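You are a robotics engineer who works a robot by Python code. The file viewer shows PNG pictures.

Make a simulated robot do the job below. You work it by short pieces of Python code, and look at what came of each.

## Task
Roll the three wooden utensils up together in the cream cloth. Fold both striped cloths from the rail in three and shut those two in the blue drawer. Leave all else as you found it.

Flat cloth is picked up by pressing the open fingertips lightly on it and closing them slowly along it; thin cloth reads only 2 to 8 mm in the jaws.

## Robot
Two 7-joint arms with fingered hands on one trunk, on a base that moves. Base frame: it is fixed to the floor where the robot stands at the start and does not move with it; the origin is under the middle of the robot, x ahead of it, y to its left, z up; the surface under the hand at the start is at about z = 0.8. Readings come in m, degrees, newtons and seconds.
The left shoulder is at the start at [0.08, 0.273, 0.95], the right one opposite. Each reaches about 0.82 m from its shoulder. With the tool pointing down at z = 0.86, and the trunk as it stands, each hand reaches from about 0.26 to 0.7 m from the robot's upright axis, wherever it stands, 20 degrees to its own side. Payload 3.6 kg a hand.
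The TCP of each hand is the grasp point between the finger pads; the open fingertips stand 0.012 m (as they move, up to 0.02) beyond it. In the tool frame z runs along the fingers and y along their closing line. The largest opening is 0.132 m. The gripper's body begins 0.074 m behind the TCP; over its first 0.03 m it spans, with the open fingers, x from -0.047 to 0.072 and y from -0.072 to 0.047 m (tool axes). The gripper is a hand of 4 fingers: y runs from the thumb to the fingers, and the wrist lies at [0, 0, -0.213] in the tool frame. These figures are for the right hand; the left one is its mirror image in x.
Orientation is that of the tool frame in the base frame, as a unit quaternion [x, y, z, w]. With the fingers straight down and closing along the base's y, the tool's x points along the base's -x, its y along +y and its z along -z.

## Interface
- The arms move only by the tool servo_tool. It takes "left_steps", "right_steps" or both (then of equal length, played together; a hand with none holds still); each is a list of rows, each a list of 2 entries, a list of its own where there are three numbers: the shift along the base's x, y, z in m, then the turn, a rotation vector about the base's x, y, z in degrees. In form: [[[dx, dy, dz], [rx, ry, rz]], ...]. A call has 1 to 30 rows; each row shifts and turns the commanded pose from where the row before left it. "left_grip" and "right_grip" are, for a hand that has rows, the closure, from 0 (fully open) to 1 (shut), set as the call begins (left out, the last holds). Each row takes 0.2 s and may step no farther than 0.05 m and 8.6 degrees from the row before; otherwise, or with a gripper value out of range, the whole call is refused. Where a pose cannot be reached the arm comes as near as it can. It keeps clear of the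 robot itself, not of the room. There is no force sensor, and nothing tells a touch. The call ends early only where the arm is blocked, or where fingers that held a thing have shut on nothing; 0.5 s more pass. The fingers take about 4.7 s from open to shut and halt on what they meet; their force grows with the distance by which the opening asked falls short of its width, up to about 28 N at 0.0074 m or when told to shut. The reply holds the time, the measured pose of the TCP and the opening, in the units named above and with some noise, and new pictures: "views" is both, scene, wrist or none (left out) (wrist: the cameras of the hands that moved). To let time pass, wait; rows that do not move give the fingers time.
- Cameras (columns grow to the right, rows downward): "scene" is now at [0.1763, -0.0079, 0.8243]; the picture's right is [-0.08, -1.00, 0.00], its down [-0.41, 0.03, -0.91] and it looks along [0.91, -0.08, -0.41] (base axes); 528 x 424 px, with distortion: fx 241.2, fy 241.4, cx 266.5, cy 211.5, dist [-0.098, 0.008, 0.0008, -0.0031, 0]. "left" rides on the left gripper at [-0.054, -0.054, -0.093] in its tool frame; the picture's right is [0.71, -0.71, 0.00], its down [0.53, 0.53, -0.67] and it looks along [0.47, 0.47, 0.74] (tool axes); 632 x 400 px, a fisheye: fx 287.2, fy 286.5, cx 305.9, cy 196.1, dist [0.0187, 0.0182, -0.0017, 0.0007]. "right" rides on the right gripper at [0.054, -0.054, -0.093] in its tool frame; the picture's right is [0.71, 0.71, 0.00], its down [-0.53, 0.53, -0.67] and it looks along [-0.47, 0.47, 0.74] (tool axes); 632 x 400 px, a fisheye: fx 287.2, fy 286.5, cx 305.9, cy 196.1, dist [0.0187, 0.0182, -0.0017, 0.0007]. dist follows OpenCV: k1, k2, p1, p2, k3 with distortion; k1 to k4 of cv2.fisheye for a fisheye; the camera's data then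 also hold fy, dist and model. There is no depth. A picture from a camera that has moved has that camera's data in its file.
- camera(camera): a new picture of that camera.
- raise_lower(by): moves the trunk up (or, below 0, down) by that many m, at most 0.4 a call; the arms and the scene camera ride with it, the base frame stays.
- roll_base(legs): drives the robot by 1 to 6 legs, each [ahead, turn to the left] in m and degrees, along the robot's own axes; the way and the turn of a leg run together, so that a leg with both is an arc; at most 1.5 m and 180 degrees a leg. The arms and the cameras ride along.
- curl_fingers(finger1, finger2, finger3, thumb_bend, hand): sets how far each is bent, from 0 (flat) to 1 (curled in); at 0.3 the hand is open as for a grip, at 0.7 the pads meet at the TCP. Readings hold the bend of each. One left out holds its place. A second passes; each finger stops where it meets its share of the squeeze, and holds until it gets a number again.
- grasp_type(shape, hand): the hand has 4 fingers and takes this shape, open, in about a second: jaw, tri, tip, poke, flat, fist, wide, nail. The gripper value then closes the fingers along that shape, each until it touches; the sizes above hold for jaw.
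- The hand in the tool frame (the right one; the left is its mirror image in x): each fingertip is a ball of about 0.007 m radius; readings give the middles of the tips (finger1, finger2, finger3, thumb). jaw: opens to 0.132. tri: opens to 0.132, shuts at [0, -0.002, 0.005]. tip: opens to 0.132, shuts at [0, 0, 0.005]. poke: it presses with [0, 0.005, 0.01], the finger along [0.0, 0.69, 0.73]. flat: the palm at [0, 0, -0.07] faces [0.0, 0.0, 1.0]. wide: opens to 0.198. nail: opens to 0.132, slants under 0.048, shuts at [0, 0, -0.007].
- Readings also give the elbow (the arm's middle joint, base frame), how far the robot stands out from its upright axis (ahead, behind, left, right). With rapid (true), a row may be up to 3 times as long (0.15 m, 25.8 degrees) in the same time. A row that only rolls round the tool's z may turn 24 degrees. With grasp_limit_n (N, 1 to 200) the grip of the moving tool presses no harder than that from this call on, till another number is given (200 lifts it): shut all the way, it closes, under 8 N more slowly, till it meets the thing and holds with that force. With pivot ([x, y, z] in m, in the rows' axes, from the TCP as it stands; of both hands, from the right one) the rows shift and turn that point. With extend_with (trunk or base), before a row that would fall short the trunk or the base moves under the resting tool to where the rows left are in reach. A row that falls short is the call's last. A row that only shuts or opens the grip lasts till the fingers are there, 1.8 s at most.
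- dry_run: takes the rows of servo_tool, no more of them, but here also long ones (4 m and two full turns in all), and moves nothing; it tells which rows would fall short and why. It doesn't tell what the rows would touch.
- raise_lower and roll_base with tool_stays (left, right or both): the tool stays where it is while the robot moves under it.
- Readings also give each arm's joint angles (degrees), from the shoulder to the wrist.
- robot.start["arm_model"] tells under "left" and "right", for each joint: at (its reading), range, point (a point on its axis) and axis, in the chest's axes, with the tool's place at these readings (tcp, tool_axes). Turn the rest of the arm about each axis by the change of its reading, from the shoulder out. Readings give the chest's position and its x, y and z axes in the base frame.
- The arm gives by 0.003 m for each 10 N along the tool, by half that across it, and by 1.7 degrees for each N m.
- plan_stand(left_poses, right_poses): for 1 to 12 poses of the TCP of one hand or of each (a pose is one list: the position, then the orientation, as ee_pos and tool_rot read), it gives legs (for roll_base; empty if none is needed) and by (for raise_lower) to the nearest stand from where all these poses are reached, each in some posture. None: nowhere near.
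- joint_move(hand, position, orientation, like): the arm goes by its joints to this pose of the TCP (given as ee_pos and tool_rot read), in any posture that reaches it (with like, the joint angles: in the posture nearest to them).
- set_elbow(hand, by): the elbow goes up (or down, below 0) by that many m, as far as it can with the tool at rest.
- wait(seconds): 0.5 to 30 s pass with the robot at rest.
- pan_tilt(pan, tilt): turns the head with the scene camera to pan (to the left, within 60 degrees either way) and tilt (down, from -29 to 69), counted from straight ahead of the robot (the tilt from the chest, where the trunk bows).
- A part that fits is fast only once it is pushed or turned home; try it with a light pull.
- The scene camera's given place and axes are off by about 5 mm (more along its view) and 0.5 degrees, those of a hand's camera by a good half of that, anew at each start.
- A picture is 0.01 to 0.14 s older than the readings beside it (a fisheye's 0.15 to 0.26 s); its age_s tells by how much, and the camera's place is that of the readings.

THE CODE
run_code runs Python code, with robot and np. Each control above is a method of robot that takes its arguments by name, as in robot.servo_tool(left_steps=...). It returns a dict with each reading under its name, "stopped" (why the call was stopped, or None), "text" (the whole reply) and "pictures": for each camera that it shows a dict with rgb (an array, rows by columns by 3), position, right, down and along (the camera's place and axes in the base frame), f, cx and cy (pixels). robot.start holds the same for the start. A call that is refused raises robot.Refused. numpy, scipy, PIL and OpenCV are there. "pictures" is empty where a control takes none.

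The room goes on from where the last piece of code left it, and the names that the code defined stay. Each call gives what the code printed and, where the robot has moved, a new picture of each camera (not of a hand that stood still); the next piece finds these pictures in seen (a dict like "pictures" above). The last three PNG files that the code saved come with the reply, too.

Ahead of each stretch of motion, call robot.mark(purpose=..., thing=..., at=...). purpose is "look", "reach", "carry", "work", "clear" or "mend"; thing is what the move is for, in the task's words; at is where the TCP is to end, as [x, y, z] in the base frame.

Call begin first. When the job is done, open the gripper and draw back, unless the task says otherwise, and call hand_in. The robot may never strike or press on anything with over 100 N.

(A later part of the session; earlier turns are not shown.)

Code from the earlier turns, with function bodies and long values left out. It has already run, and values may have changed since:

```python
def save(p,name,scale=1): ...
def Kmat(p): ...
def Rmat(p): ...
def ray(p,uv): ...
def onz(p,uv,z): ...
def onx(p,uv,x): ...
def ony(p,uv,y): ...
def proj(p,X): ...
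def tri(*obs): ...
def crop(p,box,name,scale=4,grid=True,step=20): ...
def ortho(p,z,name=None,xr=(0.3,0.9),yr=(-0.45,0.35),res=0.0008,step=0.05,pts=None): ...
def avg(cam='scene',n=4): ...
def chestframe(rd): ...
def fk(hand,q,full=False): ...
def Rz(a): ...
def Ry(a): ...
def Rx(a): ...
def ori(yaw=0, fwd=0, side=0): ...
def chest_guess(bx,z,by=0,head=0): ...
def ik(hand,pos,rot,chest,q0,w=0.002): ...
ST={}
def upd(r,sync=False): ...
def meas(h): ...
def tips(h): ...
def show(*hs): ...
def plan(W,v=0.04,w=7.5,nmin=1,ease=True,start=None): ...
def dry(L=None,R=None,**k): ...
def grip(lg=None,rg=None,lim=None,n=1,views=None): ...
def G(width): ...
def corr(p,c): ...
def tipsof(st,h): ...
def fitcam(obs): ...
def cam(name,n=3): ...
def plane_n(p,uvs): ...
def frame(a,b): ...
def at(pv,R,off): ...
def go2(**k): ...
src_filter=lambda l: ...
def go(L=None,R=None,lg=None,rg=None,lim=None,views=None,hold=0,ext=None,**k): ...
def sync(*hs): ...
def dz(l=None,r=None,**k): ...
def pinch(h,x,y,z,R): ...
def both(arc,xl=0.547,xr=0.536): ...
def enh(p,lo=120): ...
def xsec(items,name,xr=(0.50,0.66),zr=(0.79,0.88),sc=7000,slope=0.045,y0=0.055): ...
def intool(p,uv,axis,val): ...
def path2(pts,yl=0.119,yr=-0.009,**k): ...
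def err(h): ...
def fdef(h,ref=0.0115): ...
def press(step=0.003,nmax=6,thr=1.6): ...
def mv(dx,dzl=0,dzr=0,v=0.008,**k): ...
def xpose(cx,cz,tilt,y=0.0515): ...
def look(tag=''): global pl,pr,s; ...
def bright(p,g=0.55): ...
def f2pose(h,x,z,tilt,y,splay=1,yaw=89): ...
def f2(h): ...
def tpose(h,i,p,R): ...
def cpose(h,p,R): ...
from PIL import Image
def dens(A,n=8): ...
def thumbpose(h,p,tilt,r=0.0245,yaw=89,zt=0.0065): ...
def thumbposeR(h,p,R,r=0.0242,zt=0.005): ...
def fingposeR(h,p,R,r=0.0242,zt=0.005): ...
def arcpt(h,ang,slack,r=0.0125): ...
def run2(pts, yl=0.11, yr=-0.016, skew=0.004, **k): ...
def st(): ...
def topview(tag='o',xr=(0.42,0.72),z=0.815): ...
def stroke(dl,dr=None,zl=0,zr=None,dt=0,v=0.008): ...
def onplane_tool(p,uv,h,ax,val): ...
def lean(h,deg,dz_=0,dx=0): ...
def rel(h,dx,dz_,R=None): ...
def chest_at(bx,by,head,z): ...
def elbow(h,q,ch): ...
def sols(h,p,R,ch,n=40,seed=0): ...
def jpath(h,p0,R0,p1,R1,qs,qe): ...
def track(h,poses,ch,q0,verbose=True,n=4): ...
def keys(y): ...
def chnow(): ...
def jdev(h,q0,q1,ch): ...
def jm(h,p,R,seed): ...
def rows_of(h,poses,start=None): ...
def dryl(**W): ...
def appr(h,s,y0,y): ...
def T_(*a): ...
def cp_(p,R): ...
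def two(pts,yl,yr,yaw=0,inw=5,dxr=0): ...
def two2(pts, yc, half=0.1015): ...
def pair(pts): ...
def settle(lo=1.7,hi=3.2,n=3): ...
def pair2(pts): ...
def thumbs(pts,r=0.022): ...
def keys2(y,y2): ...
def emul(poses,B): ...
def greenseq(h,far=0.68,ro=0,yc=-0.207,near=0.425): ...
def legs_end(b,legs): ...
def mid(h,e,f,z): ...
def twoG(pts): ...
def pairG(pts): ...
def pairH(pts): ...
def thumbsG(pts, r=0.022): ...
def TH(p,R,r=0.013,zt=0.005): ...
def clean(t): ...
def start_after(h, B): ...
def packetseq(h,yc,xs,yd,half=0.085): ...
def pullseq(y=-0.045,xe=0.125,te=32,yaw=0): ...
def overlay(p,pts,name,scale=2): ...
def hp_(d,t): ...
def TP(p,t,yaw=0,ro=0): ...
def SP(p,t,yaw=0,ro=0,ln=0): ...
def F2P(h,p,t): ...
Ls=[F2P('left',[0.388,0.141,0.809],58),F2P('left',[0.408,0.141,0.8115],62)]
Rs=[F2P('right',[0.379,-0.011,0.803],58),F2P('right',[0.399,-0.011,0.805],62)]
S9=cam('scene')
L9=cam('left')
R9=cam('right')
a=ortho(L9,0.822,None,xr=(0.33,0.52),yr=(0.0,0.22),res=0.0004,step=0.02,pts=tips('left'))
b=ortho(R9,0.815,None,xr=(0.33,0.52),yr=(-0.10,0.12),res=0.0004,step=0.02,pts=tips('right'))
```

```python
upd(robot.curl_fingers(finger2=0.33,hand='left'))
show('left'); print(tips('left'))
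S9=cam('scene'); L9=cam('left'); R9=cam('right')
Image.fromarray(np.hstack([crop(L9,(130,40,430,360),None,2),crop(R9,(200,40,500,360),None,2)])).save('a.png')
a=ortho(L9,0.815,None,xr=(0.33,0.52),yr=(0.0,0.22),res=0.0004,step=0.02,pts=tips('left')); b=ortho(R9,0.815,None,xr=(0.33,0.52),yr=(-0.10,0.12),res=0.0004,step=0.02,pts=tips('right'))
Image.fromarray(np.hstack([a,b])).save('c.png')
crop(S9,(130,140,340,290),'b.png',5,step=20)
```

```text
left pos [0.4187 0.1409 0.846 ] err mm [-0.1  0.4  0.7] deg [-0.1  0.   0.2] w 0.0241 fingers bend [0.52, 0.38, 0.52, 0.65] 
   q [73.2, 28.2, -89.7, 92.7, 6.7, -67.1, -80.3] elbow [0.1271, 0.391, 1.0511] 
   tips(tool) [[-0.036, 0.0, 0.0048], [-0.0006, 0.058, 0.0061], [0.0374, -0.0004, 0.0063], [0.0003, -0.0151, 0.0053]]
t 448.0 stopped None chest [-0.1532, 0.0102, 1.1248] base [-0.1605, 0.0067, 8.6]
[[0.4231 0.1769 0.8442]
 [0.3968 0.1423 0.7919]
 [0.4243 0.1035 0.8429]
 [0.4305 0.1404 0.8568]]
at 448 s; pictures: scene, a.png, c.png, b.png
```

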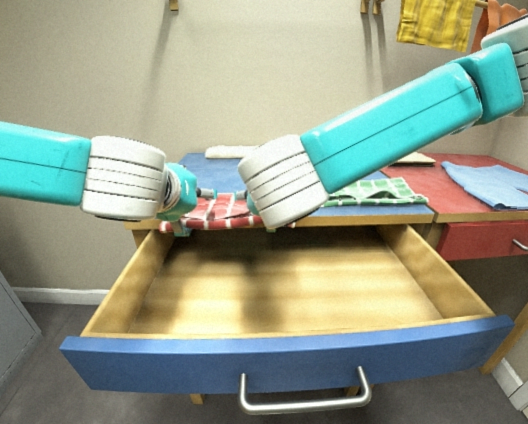

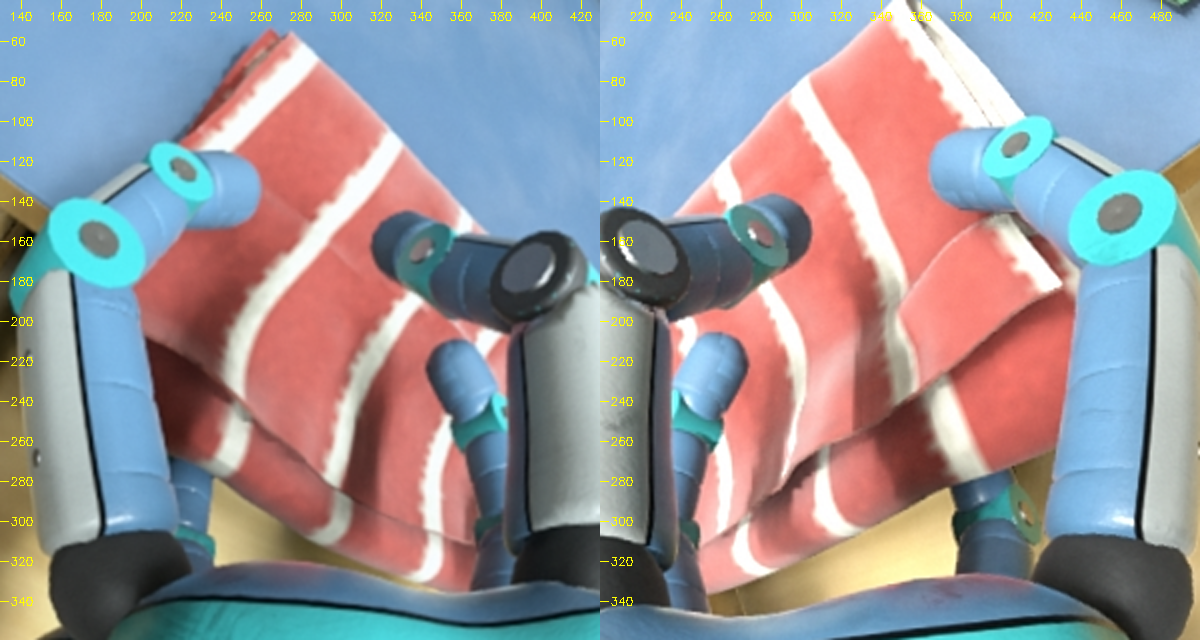

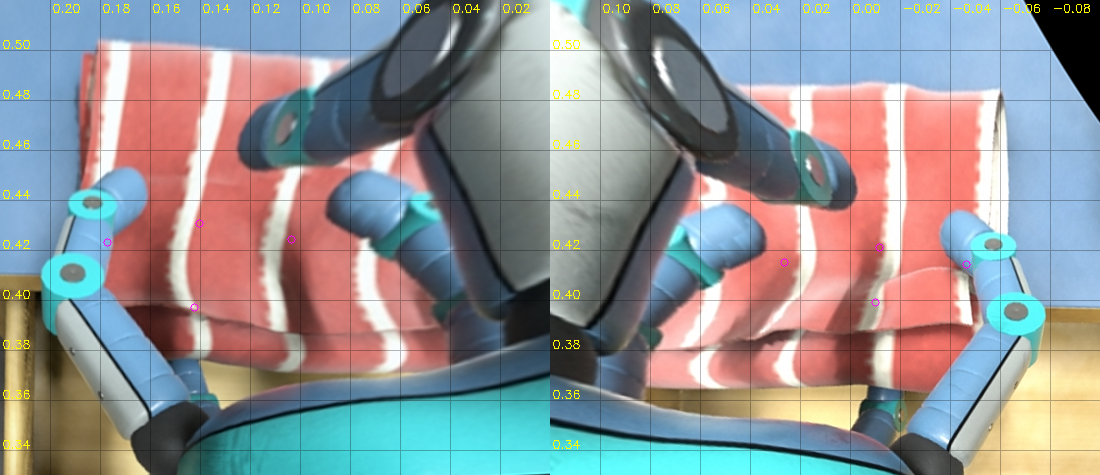

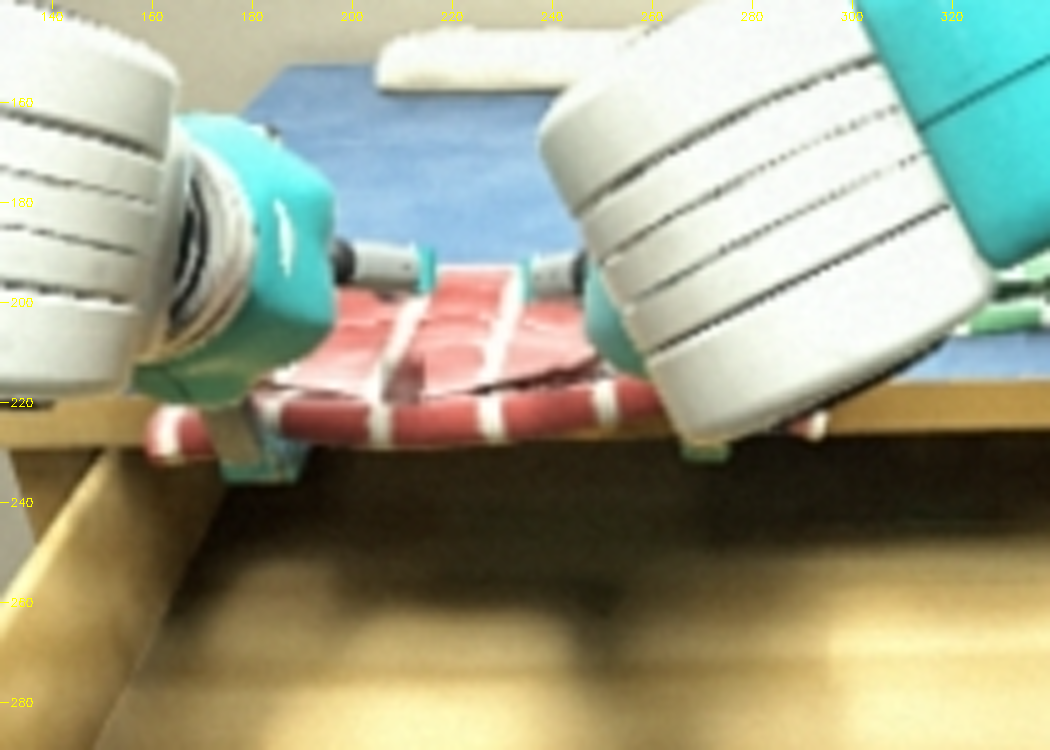

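```python
Ls=[SP([0.425,0.141,0.825],62),SP([0.425,0.141,0.8108],62),SP([0.4085,0.141,0.8105],61)]
Rs=[SP([0.414,-0.011,0.819],50),SP([0.418,-0.011,0.8045],44),SP([0.4015,-0.011,0.8042],60)]
print(clean(dryl(left=Ls,right=Rs)))
go(L=Ls[:2],R=Rs[:2],v=0.008,w=4)
print(err('left'),err('right'))
go(L=Ls[2:],R=Rs[2:],v=0.005,w=4)
upd(robot.curl_fingers(finger2=0.55,hand='left'))
show(); print(tips('left'),tips('right'))
S9=cam('scene'); L9=cam('left'); R9=cam('right')
Image.fromarray(np.hstack([crop(L9,(130,40,430,360),None,2),crop(R9,(200,40,500,360),None,2)])).save('a.png')
a=ortho(L9,0.812,None,xr=(0.33,0.52),yr=(0.0,0.22),res=0.0004,step=0.02,pts=tips('left')); b=ortho(R9,0.806,None,xr=(0.33,0.52),yr=(-0.10,0.12),res=0.0004,step=0.02,pts=tips('right'))
Image.fromarray(np.hstack([a,b])).save('c.png')
crop(S9,(130,140,340,290),'b.png',5,step=20)
```

```text
every row is in reach
2.0709592483990624 2.7716971181035444
left pos [0.4037 0.1407 0.8146] err mm [ 0.1 -0.3  1.4] deg [-0.1 -0.2  0.1] w 0.0244 fingers bend [0.52, 0.54, 0.52, 0.65] 
   q [69.9, 27.0, -91.1, 92.0, 3.4, -67.2, -78.5] elbow [0.1211, 0.3891, 1.031] 
   tips(tool) [[-0.036, 0.0, 0.0048], [-0.0002, 0.0323, 0.0064], [0.0362, -0.0002, 0.0063], [0.0003, -0.0151, 0.0053]]
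right pos [ 0.3972 -0.0098  0.8101] err mm [0.5 1.2 3.1] deg [-0.1 -0.3 -0.1] w 0.0232 fingers bend [0.53, 0.55, 0.52, 0.65] 
   q [74.1, 27.3, -98.2, 97.6, 11.2, -85.2, -62.2] elbow [0.2271, -0.266, 1.0499] 
   tips(tool) [[0.0352, 0.0004, 0.0047], [0.0, 0.0323, 0.0054], [-0.0369, 0.0002, 0.006], [0.0006, -0.0148, 0.0052]]
t 453.5 stopped None chest [-0.1541, 0.0102, 1.1251] base [-0.1605, 0.0067, 8.6]
[[0.4081 0.1767 0.8128]
 [0.3938 0.1414 0.7832]
 [0.4091 0.1045 0.8112]
 [0.4156 0.1402 0.8253]] [[ 0.4007 -0.045   0.807 ]
 [ 0.3859 -0.0093  0.7794]
 [ 0.4027  0.0271  0.8074]
 [ 0.409  -0.0107  0.8204]]
at 454 s; pictures: scene, right, left, a.png, c.png, b.png
```

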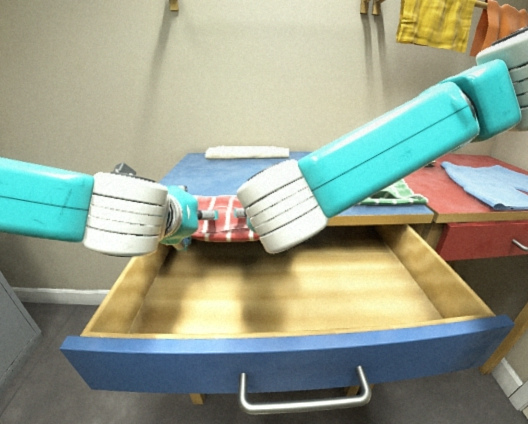

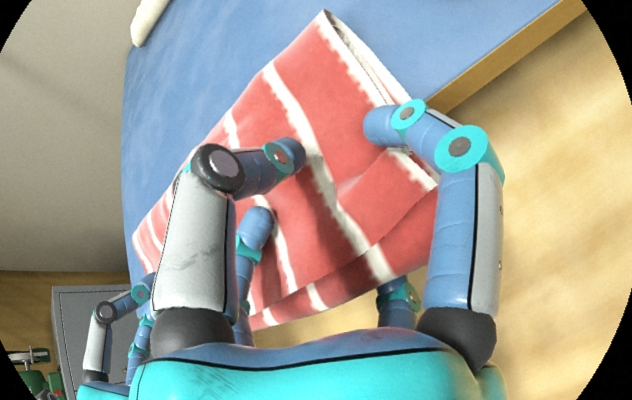

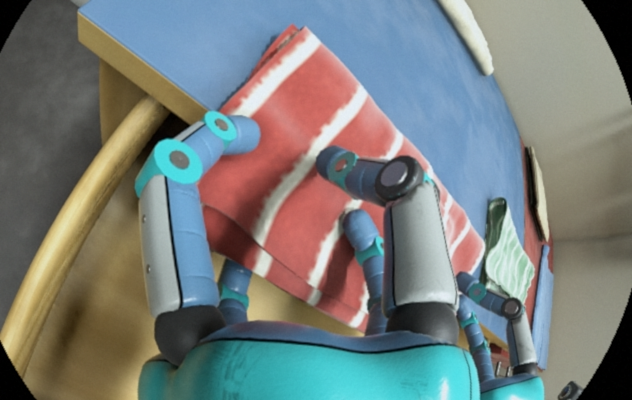

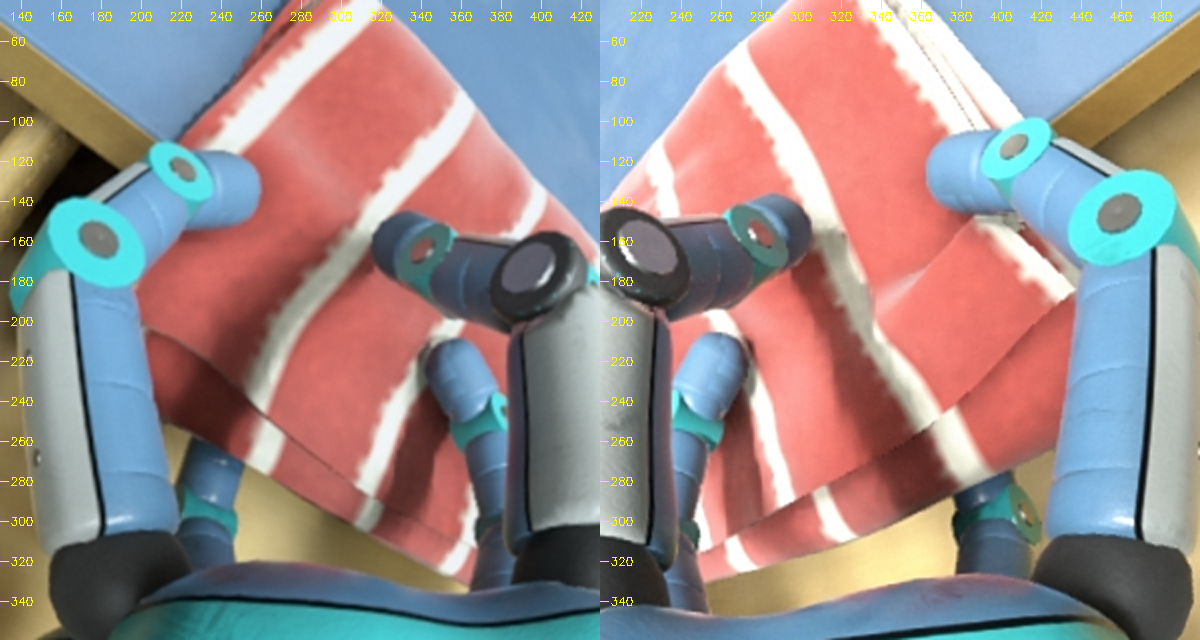

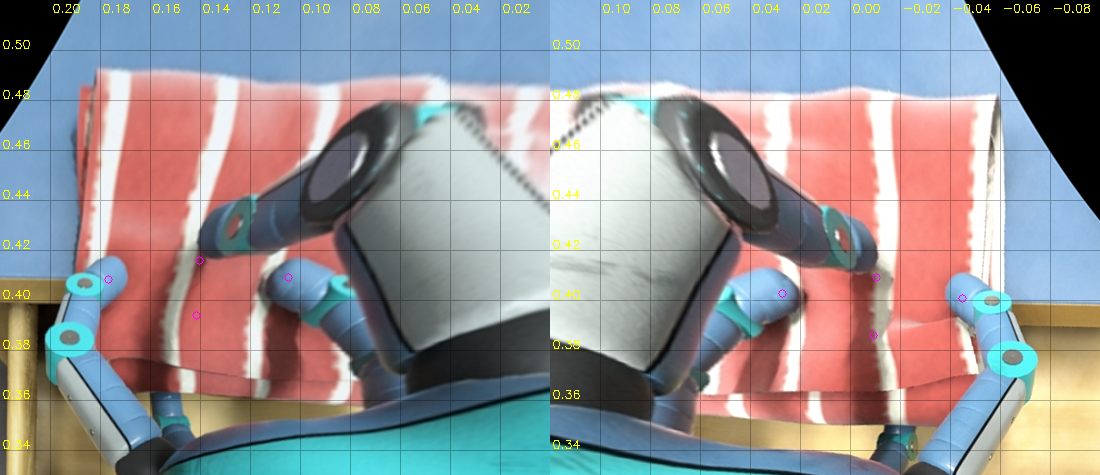

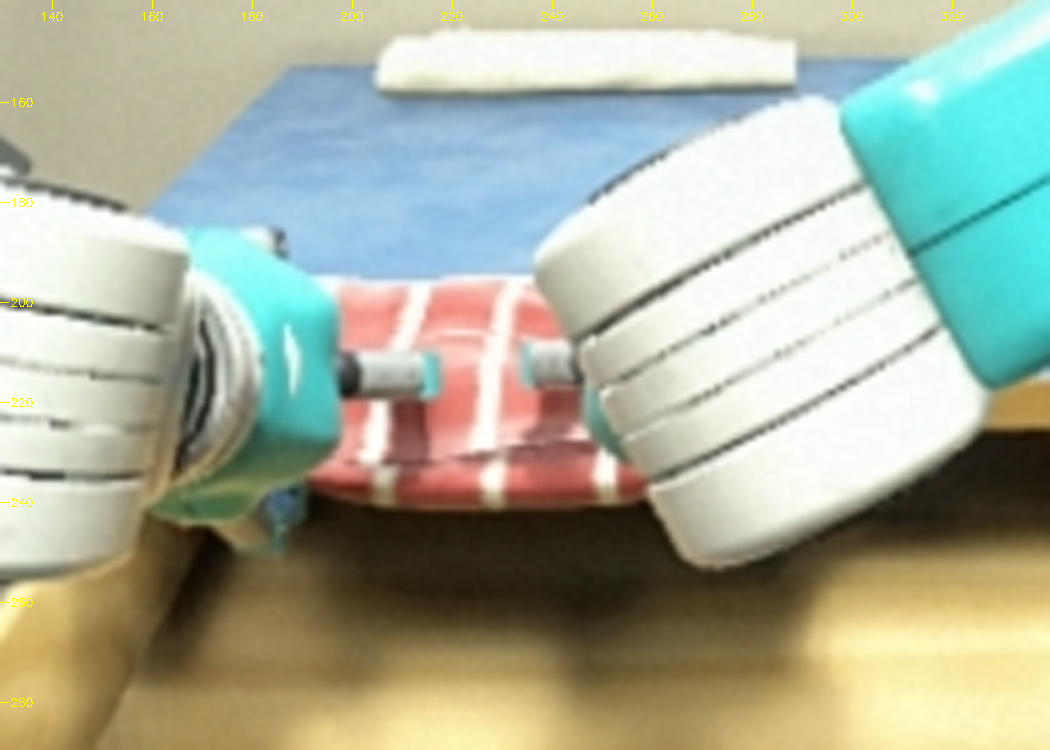

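```python
robot.mark(purpose='reach',thing='folded red striped cloth',at=[0.40,0.065,0.812])
upd(robot.curl_fingers(finger2=0.8,thumb_bend=0.8,hand='right'))
upd(robot.curl_fingers(finger2=0.8,thumb_bend=0.8,hand='left'))
show(); print(tips('left'),tips('right'))
L9=cam('left'); R9=cam('right')
Image.fromarray(np.hstack([crop(L9,(130,40,430,360),None,2),crop(R9,(200,40,500,360),None,2)])).save('a.png')
```

```text
left pos [0.4037 0.1407 0.8146] err mm [ 0.1 -0.3  1.4] deg [-0.1 -0.2  0.1] w 0.0227 fingers bend [0.52, 0.65, 0.52, 0.79] 
   q [70.0, 27.0, -91.1, 92.0, 3.4, -67.2, -78.5] elbow [0.1211, 0.3891, 1.031] 
   tips(tool) [[-0.036, 0.0, 0.0048], [-0.0005, 0.0169, 0.0025], [0.0362, -0.0002, 0.0063], [-0.0004, 0.0051, -0.0043]]
right pos [ 0.3972 -0.0098  0.8102] err mm [0.5 1.2 3.2] deg [-0.1 -0.3 -0.1] w 0.0216 fingers bend [0.53, 0.65, 0.52, 0.79] 
   q [74.1, 27.3, -98.2, 97.6, 11.2, -85.3, -62.2] elbow [0.2271, -0.266, 1.0499] 
   tips(tool) [[0.0352, 0.0004, 0.0047], [0.0004, 0.0161, 0.0031], [-0.0369, 0.0002, 0.006], [-0.0006, 0.0041, -0.0039]]
t 456.3 stopped None chest [-0.1541, 0.0102, 1.125] base [-0.1605, 0.0067, 8.6]
[[0.4081 0.1767 0.8128]
 [0.3978 0.1415 0.7986]
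 [0.4091 0.1045 0.8112]
 [0.3975 0.1412 0.8122]] [[ 0.4007 -0.045   0.8071]
 [ 0.3919 -0.0099  0.7947]
 [ 0.4027  0.0271  0.8075]
 [ 0.3918 -0.0091  0.8086]]
at 458 s; pictures: scene, a.png
```

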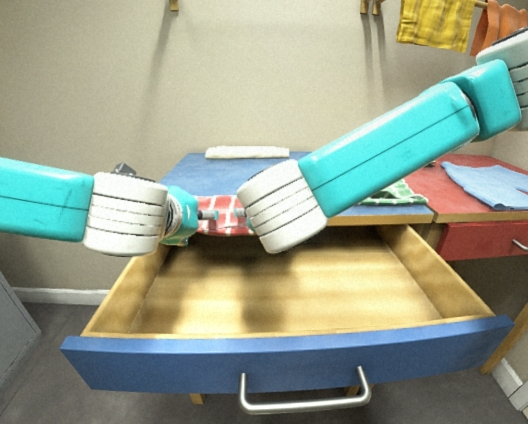

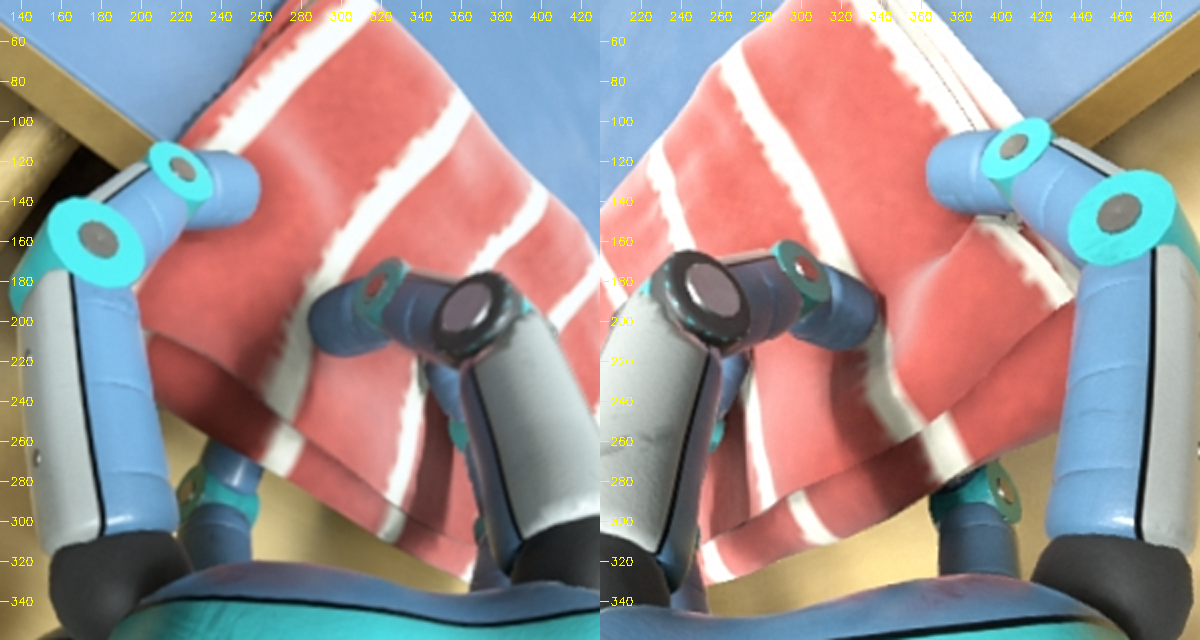

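```python
robot.mark(purpose='carry',thing='folded red striped cloth',at=[0.32,0.076,0.70])
def PP_(p,t,ro=0):
    R=ori(89+ro,t); return (np.array(p,float)-R.apply([0,0.0105,-0.0007]),R)
def carry(pts,yl0,sp=0.152,dxr=-0.006,dzr=-0.005):
    return dict(L=[PP_([x,yl0+dy,z],t) for x,z,t,dy in pts],R=[PP_([x+dxr,yl0+dy-sp,z+dzr],t) for x,z,t,dy in pts])
pts=[(0.388,0.808,61,0.001),(0.362,0.797,61,0.005),(0.342,0.773,57,0.009),(0.322,0.745,50,0.011),(0.318,0.722,43,0.011),(0.318,0.70,35,0.011)]
W=carry(pts,0.141); print(clean(dryl(left=W['L'],right=W['R'])))
go(**carry(pts[:2],0.141),v=0.008,w=4)
show(); 
S9=cam('scene'); L9=cam('left'); R9=cam('right')
Image.fromarray(np.hstack([crop(L9,(130,0,430,360),None,2),crop(R9,(200,0,500,360),None,2)])).save('a.png')
ortho(L9,0.765,'b.png',xr=(0.2,0.45),yr=(0.05,0.28),res=0.0005,step=0.02,pts=tips('left'))
```

```text
every row is in reach
left pos [0.369  0.1458 0.8061] err mm [ 1.3 -0.   0.3] deg [-0.1 -0.1 -0. ] w 0.0232 fingers bend [0.52, 0.65, 0.52, 0.8] 
   q [67.6, 29.2, -92.5, 99.4, 0.3, -72.4, -76.7] elbow [0.1121, 0.4031, 1.0231] 
   tips(tool) [[-0.036, 0.0, 0.0048], [0.0, 0.017, 0.0045], [0.0362, -0.0002, 0.0063], [0.0002, 0.0044, -0.0064]]
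right pos [ 0.3617 -0.0048  0.8009] err mm [-0.   1.4  0.1] deg [ 0.   0.2 -0.1] w 0.0227 fingers bend [0.52, 0.65, 0.52, 0.78] 
   q [72.2, 25.1, -99.5, 101.5, 8.9, -91.6, -59.7] elbow [0.223, -0.2589, 1.0359] 
   tips(tool) [[0.0358, -0.0004, 0.0047], [0.0004, 0.0161, 0.0031], [-0.0369, 0.0002, 0.006], [0.0007, 0.0051, -0.0054]]
t 460.1 stopped None chest [-0.1532, 0.0101, 1.125] base [-0.1605, 0.0067, 8.6]
at 460 s; pictures: scene, right, left, a.png, b.png
```

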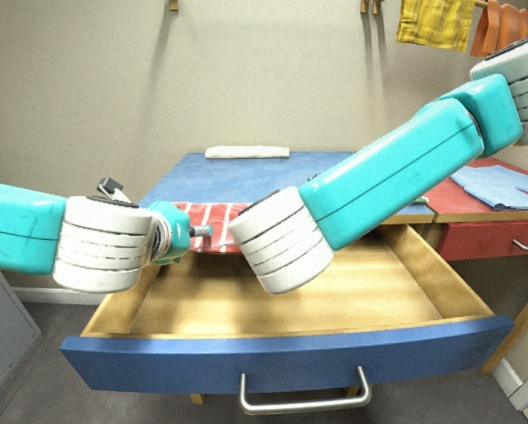

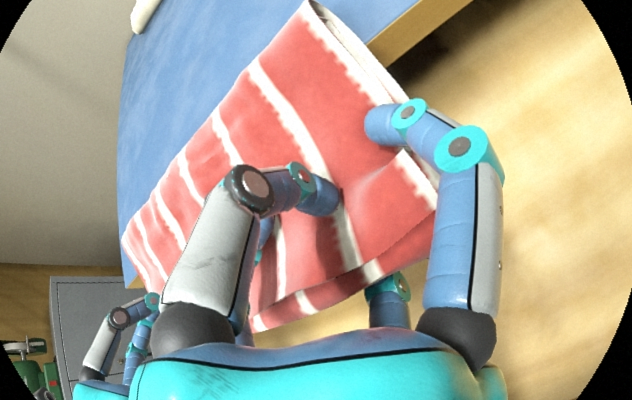

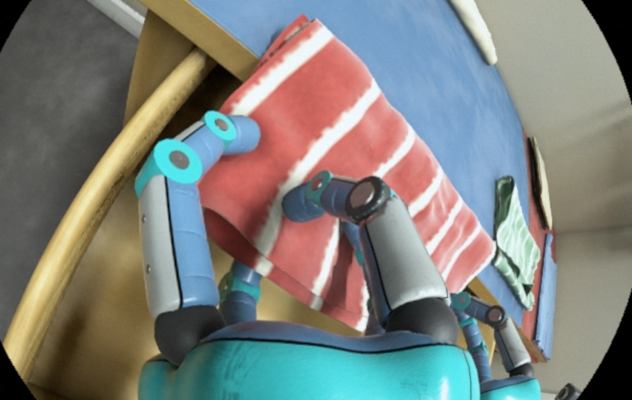

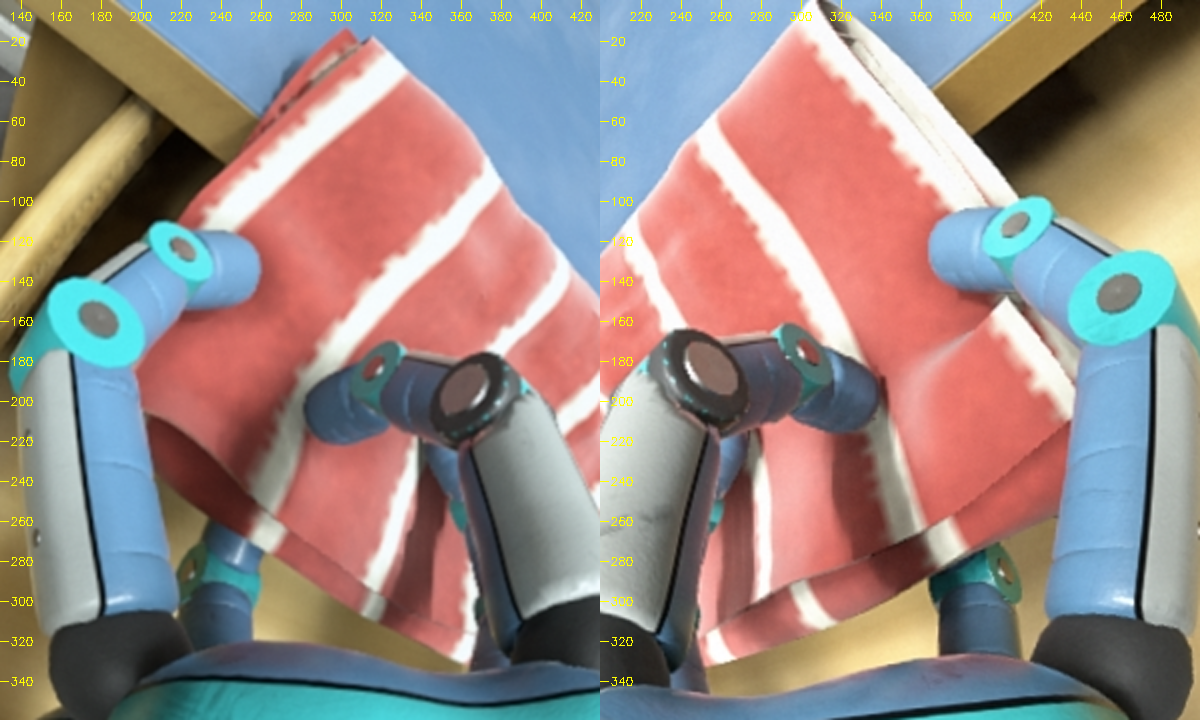

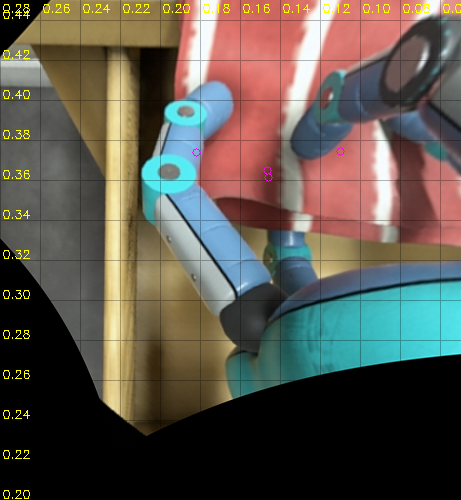

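```python
go(**carry(pts[2:5],0.141),v=0.010,w=3.5)
show(); print(tips('left'),tips('right'))
S9=cam('scene'); L9=cam('left'); R9=cam('right')
Image.fromarray(np.hstack([crop(L9,(100,0,500,360),None,1.5),crop(R9,(130,0,530,360),None,1.5)])).save('a.png')
crop(S9,(90,160,360,350),'b.png',4,step=20)
```

```text
left pos [0.3268 0.1519 0.7293] err mm [0.6 0.1 0.7] deg [-0.1  0.   0.1] w 0.0252 fingers bend [0.52, 0.65, 0.52, 0.82] 
   q [65.0, 28.5, -93.4, 96.5, 16.4, -66.6, -82.7] elbow [0.106, 0.4031, 1.008] 
   tips(tool) [[-0.036, 0.0, 0.0048], [-0.0004, 0.0164, 0.004], [0.0362, -0.0002, 0.0063], [-0.0003, 0.0089, -0.0094]]
right pos [0.3199 0.0008 0.7237] err mm [-0.3  1.   0.1] deg [ 0.2 -0.2 -0.2] w 0.023 fingers bend [0.52, 0.65, 0.52, 0.79] 
   q [66.4, 23.1, -96.8, 97.1, 19.8, -82.3, -63.5] elbow [0.2099, -0.2591, 1.0049] 
   tips(tool) [[0.0358, -0.0004, 0.0047], [0.0002, 0.0156, 0.0044], [-0.0369, 0.0002, 0.006], [-0.0002, 0.0046, -0.0058]]
t 463.0 stopped None chest [-0.1533, 0.0102, 1.125] base [-0.1605, 0.0067, 8.6]
[[0.3305 0.1879 0.7262]
 [0.3175 0.1526 0.7152]
 [0.3308 0.1157 0.7244]
 [0.3139 0.1523 0.7301]] [[ 0.3228 -0.035   0.72  ]
 [ 0.3115  0.001   0.7098]
 [ 0.3245  0.0377  0.7198]
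 [ 0.3126  0.0011  0.7248]]
at 463 s; pictures: scene, right, left, a.png, b.png
```

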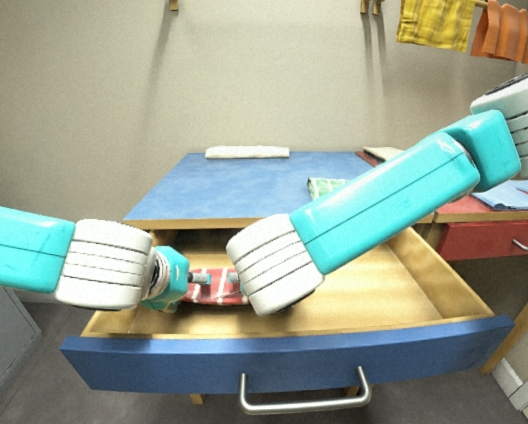

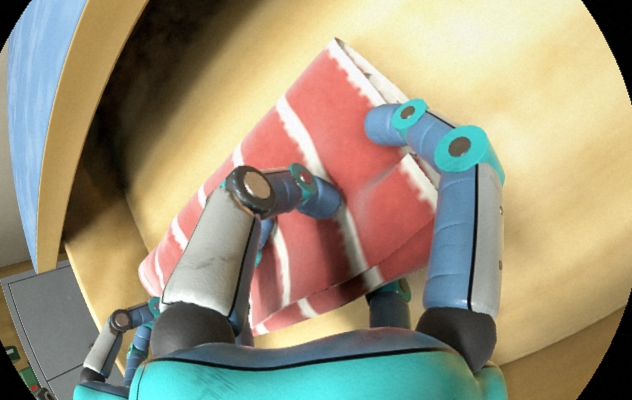

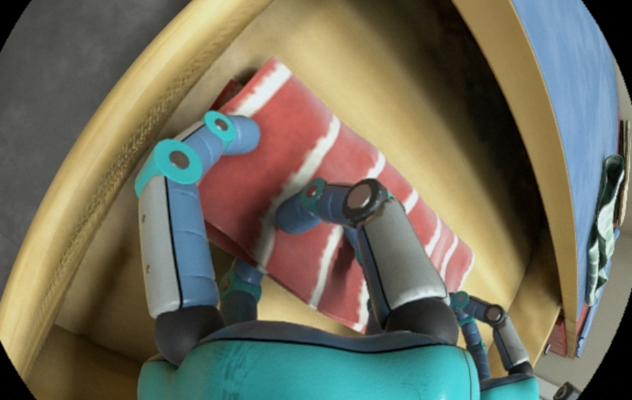

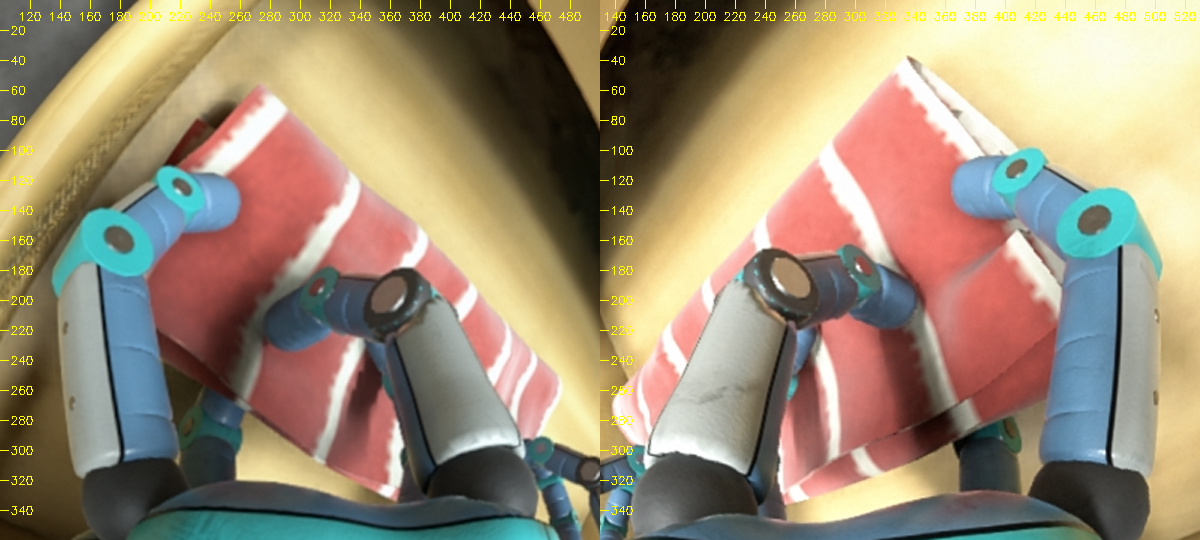

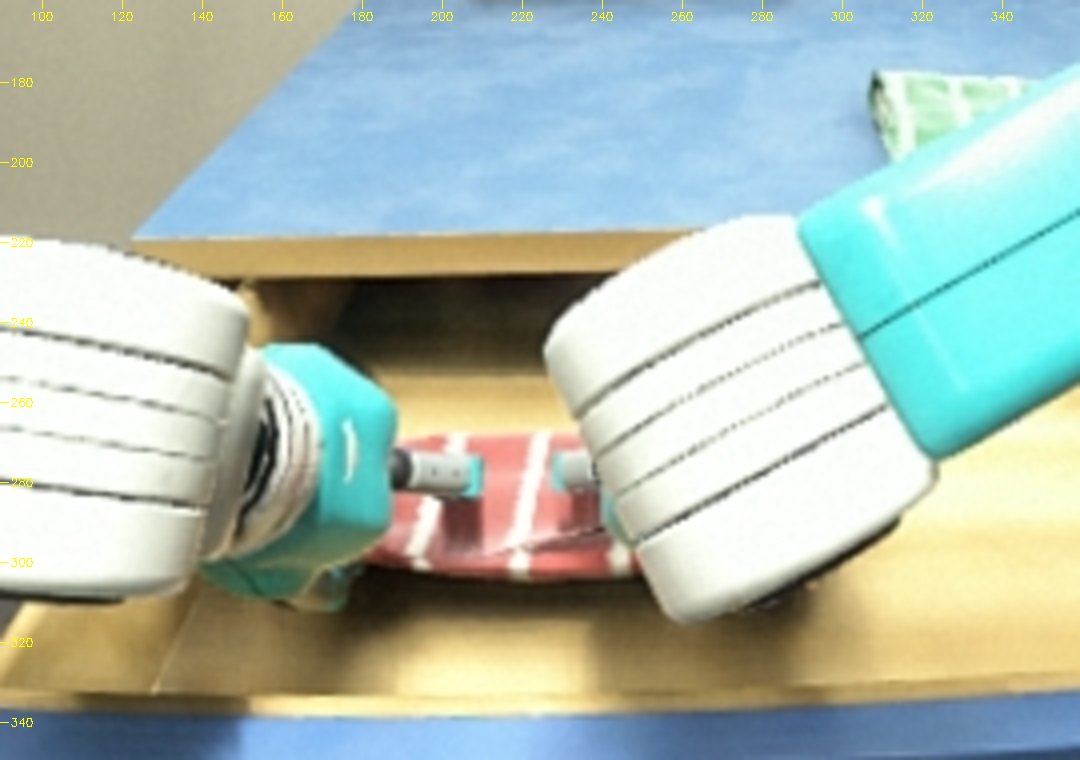

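```python
Ls=[SP([0.321,0.152,0.712],26),SP([0.311,0.152,0.697],3)]; Rs=[SP([0.315,0.0,0.7065],26),SP([0.305,0.0,0.691],3)]
print(clean(dryl(left=Ls,right=Rs)))
go(L=Ls,R=Rs,v=0.008,w=6)
show(); print(tips('left'),tips('right'))
S9=cam('scene'); L9=cam('left'); R9=cam('right')
crop(S9,(90,160,360,350),'b.png',4,step=20)
```

```text
every row is in reach
left pos [0.3122 0.1511 0.7088] err mm [ 1.5 -0.9  6.2] deg [-0.  -0.1  0.1] w 0.0244 fingers bend [0.53, 0.66, 0.52, 0.8] 
   q [72.2, 21.4, -87.9, 70.1, 75.5, -66.4, -123.0] elbow [0.131, 0.3581, 1.0361] 
   tips(tool) [[-0.0351, 0.0004, 0.0045], [-0.0003, 0.0152, 0.0038], [0.0357, 0.0004, 0.0046], [0.0, 0.0102, -0.0127]]
right pos [0.3064 0.0024 0.7025] err mm [1.7 2.4 5.9] deg [ 0.1 -0.2  0.1] w 0.0238 fingers bend [0.53, 0.65, 0.53, 0.81] 
   q [68.0, 23.7, -84.8, 77.9, 68.7, -70.3, -99.1] elbow [0.216, -0.2573, 1.0189] 
   tips(tool) [[0.0348, -0.0004, 0.0044], [0.0002, 0.0156, 0.0044], [-0.0365, 0.0011, 0.0044], [0.0001, 0.0082, -0.0085]]
t 465.5 stopped None chest [-0.154, 0.0101, 1.1256] base [-0.1605, 0.0067, 8.6]
[[0.3126 0.1862 0.7043]
 [0.2972 0.1516 0.7042]
 [0.3115 0.1154 0.7042]
 [0.3013 0.1513 0.7209]] [[ 0.3065 -0.0324  0.6981]
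 [ 0.2911  0.0024  0.6972]
 [ 0.3061  0.0389  0.6981]
 [ 0.2977  0.0024  0.7105]]
at 466 s; pictures: scene, right, left, b.png
```

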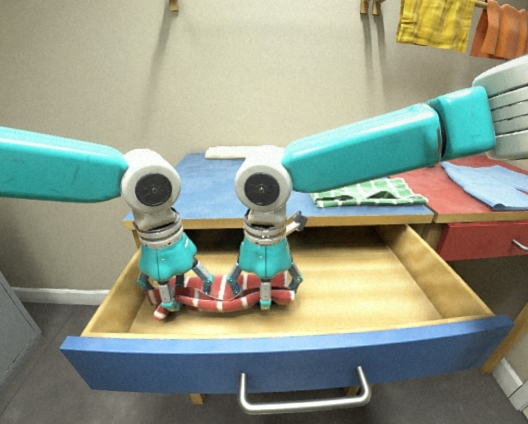

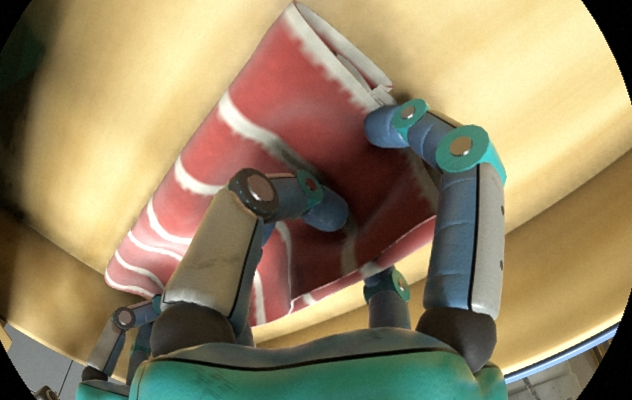

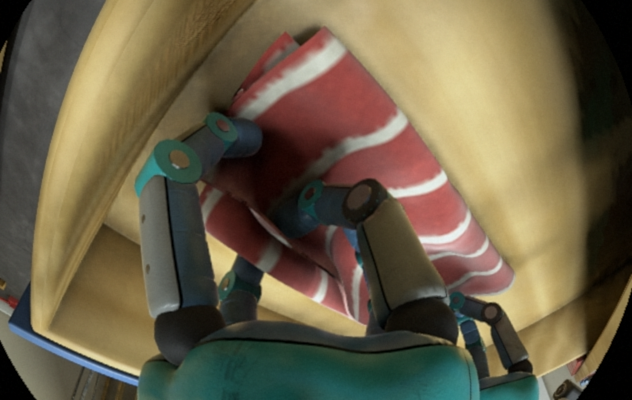

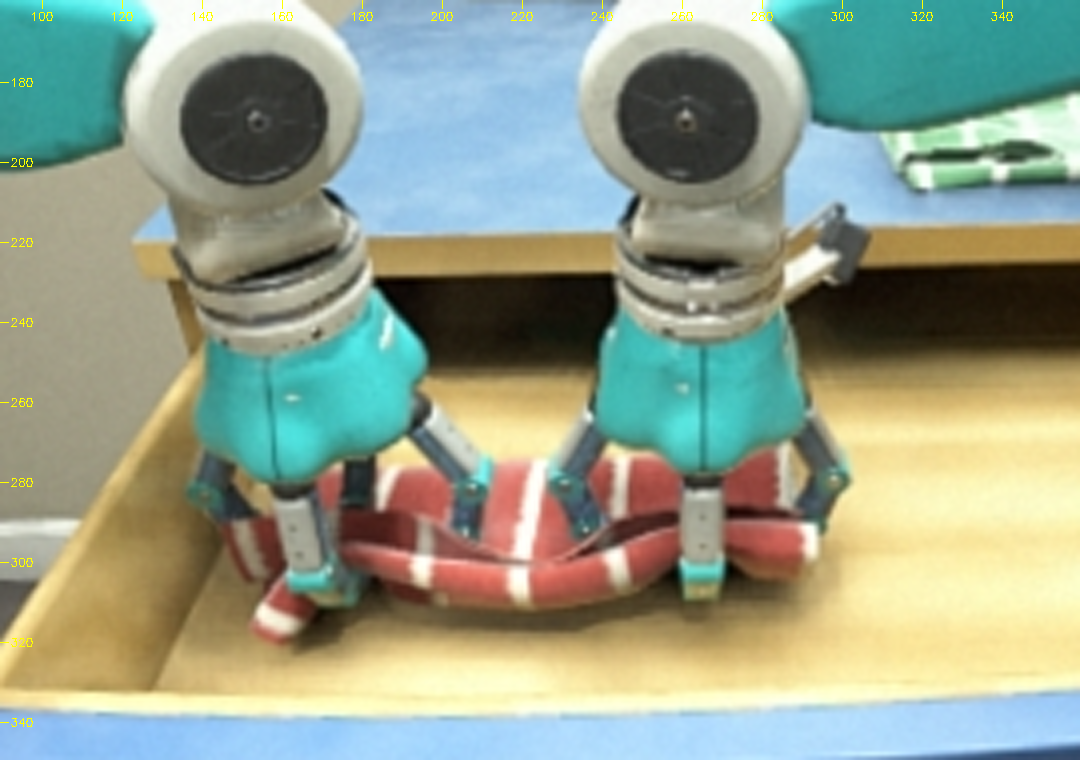

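```python
robot.mark(purpose='clear',thing='folded red striped cloth',at=[0.31,0.076,0.83])
go(L=[SP([0.312,0.151,0.7045],-1)],R=[SP([0.306,0.001,0.6985],-1)],v=0.005,w=4)
upd(robot.curl_fingers(finger2=0.25,thumb_bend=0.68,hand='left'))
upd(robot.curl_fingers(finger2=0.25,thumb_bend=0.68,hand='right'))
show(); print(tips('left'),tips('right'))
S9=cam('scene'); L9=cam('left'); R9=cam('right')
crop(S9,(90,160,360,350),'b.png',4,step=20)
Image.fromarray(np.hstack([crop(L9,(100,0,530,400),None,1.5),crop(R9,(100,0,530,400),None,1.5)])).save('a.png')
```

```text
left pos [0.3122 0.151  0.7107] err mm [0.1 0.  0.6] deg [0.2 0.3 0. ] w 0.0224 fingers bend [0.52, 0.25, 0.52, 0.68] 
   q [72.4, 19.5, -86.4, 65.0, 80.1, -69.7, -128.1] elbow [0.1329, 0.3472, 1.034] 
   tips(tool) [[-0.0366, 0.0003, 0.0046], [0.0007, 0.0779, 0.0033], [0.0357, 0.0004, 0.0046], [0.0003, -0.0106, 0.0053]]
right pos [0.3056 0.0025 0.7041] err mm [-0.5  1.5  0. ] deg [0.2 0.3 0. ] w 0.0213 fingers bend [0.53, 0.46, 0.52, 0.67] 
   q [67.8, 23.1, -83.0, 74.5, 73.6, -71.8, -103.7] elbow [0.215, -0.2532, 1.0181] 
   tips(tool) [[0.0354, -0.0002, 0.0042], [0.0001, 0.0452, 0.0101], [-0.0362, 0.0007, 0.0054], [0.0001, -0.0054, 0.0003]]
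t 470.4 stopped None chest [-0.1534, 0.0103, 1.1255] base [-0.1605, 0.0067, 8.6]
[[0.3124 0.1876 0.7062]
 [0.2342 0.1516 0.7092]
 [0.3111 0.1153 0.706 ]
 [0.3227 0.1505 0.7052]] [[ 0.3051 -0.0329  0.6998]
 [ 0.2602  0.0032  0.695 ]
 [ 0.3054  0.0387  0.6988]
 [ 0.311   0.0023  0.7037]]
at 471 s; pictures: scene, right, left, b.png, a.png
```

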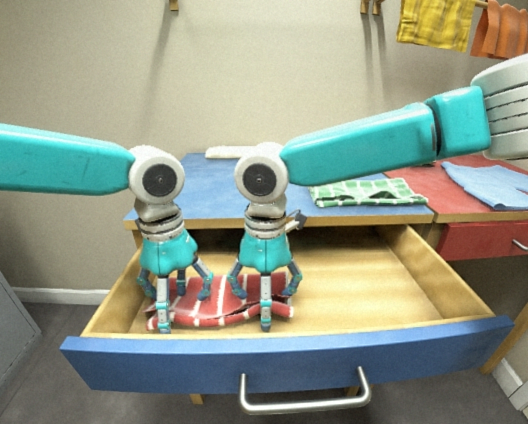

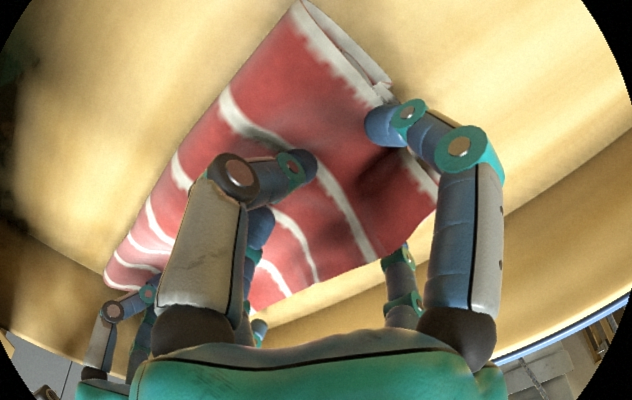

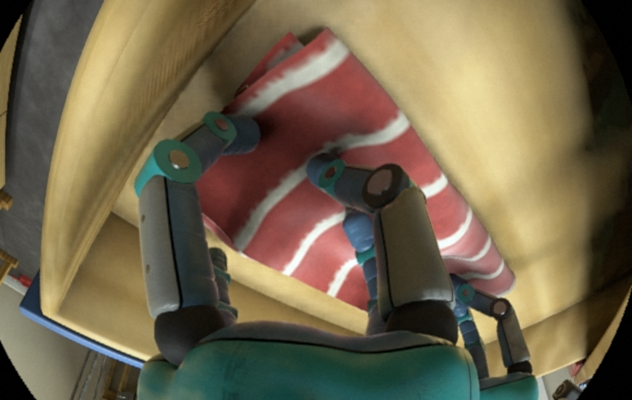

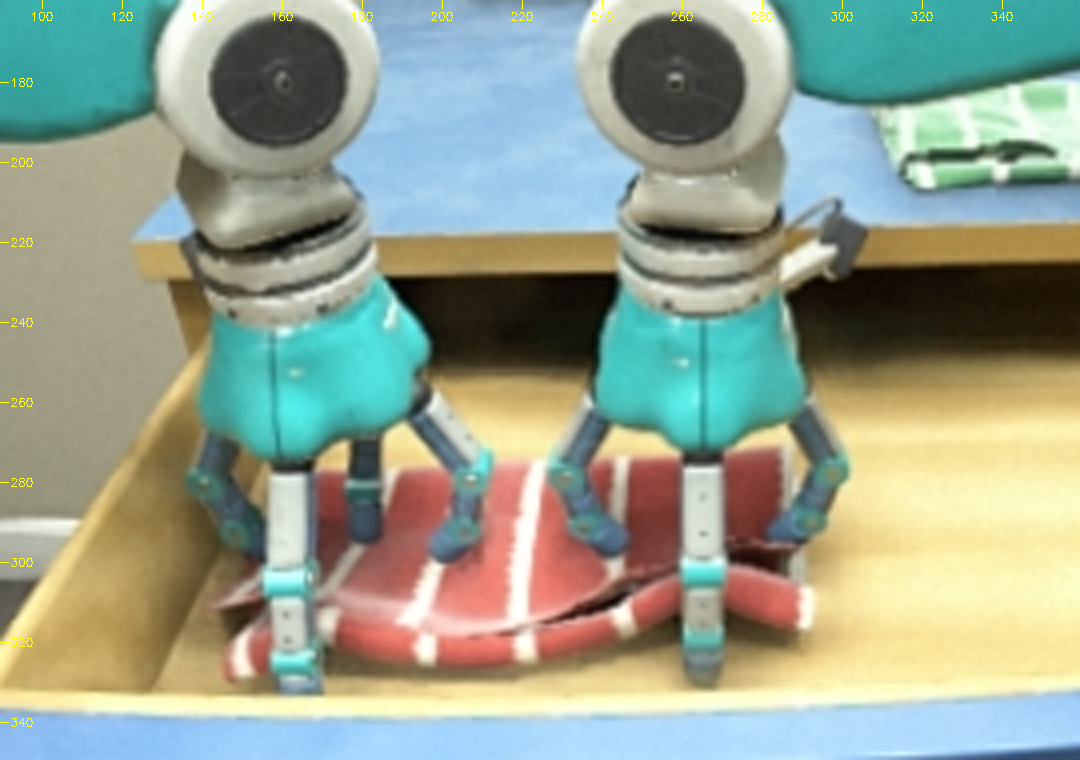

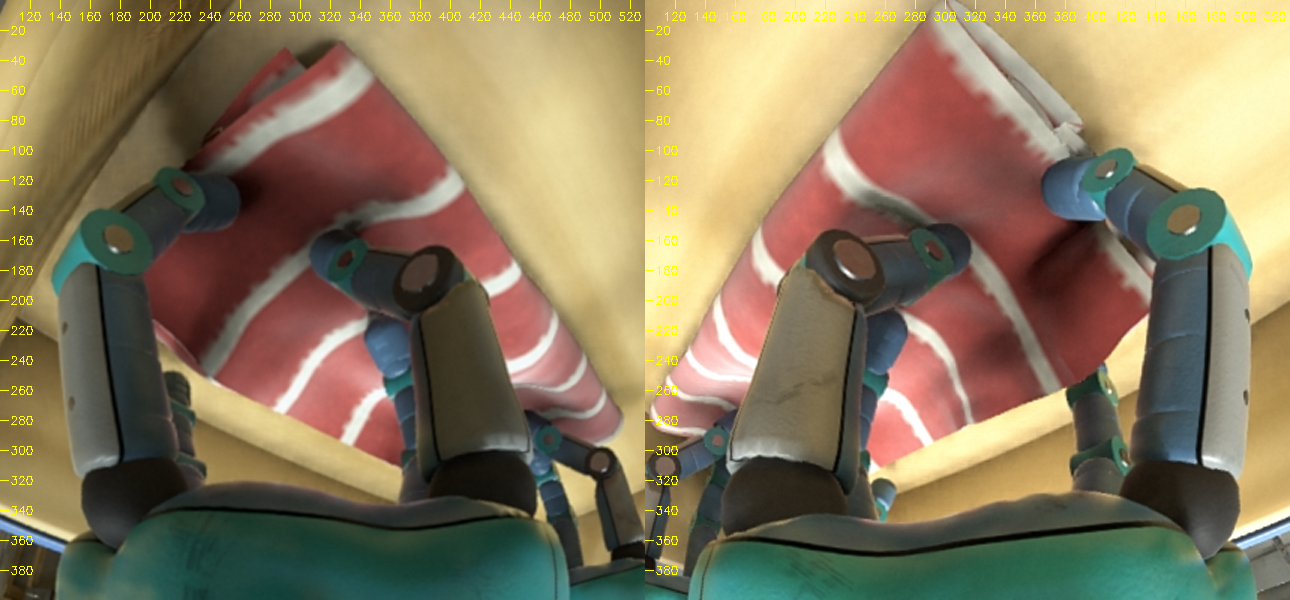

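```python
S9=cam('scene'); R9=cam('right'); L9=cam('left')
r=robot.camera(camera='scene'); print({k:r[k] for k in r if 'bend' in k or 'fingertips' in k or k=='time_s'})
crop(S9,(120,230,330,350),'b.png',5,step=20)
Image.fromarray(np.hstack([crop(L9,(100,0,530,400),None,1.5),crop(R9,(100,0,530,400),None,1.5)])).save('a.png')
```

```text
{}
at 471 s; pictures: b.png, a.png
```

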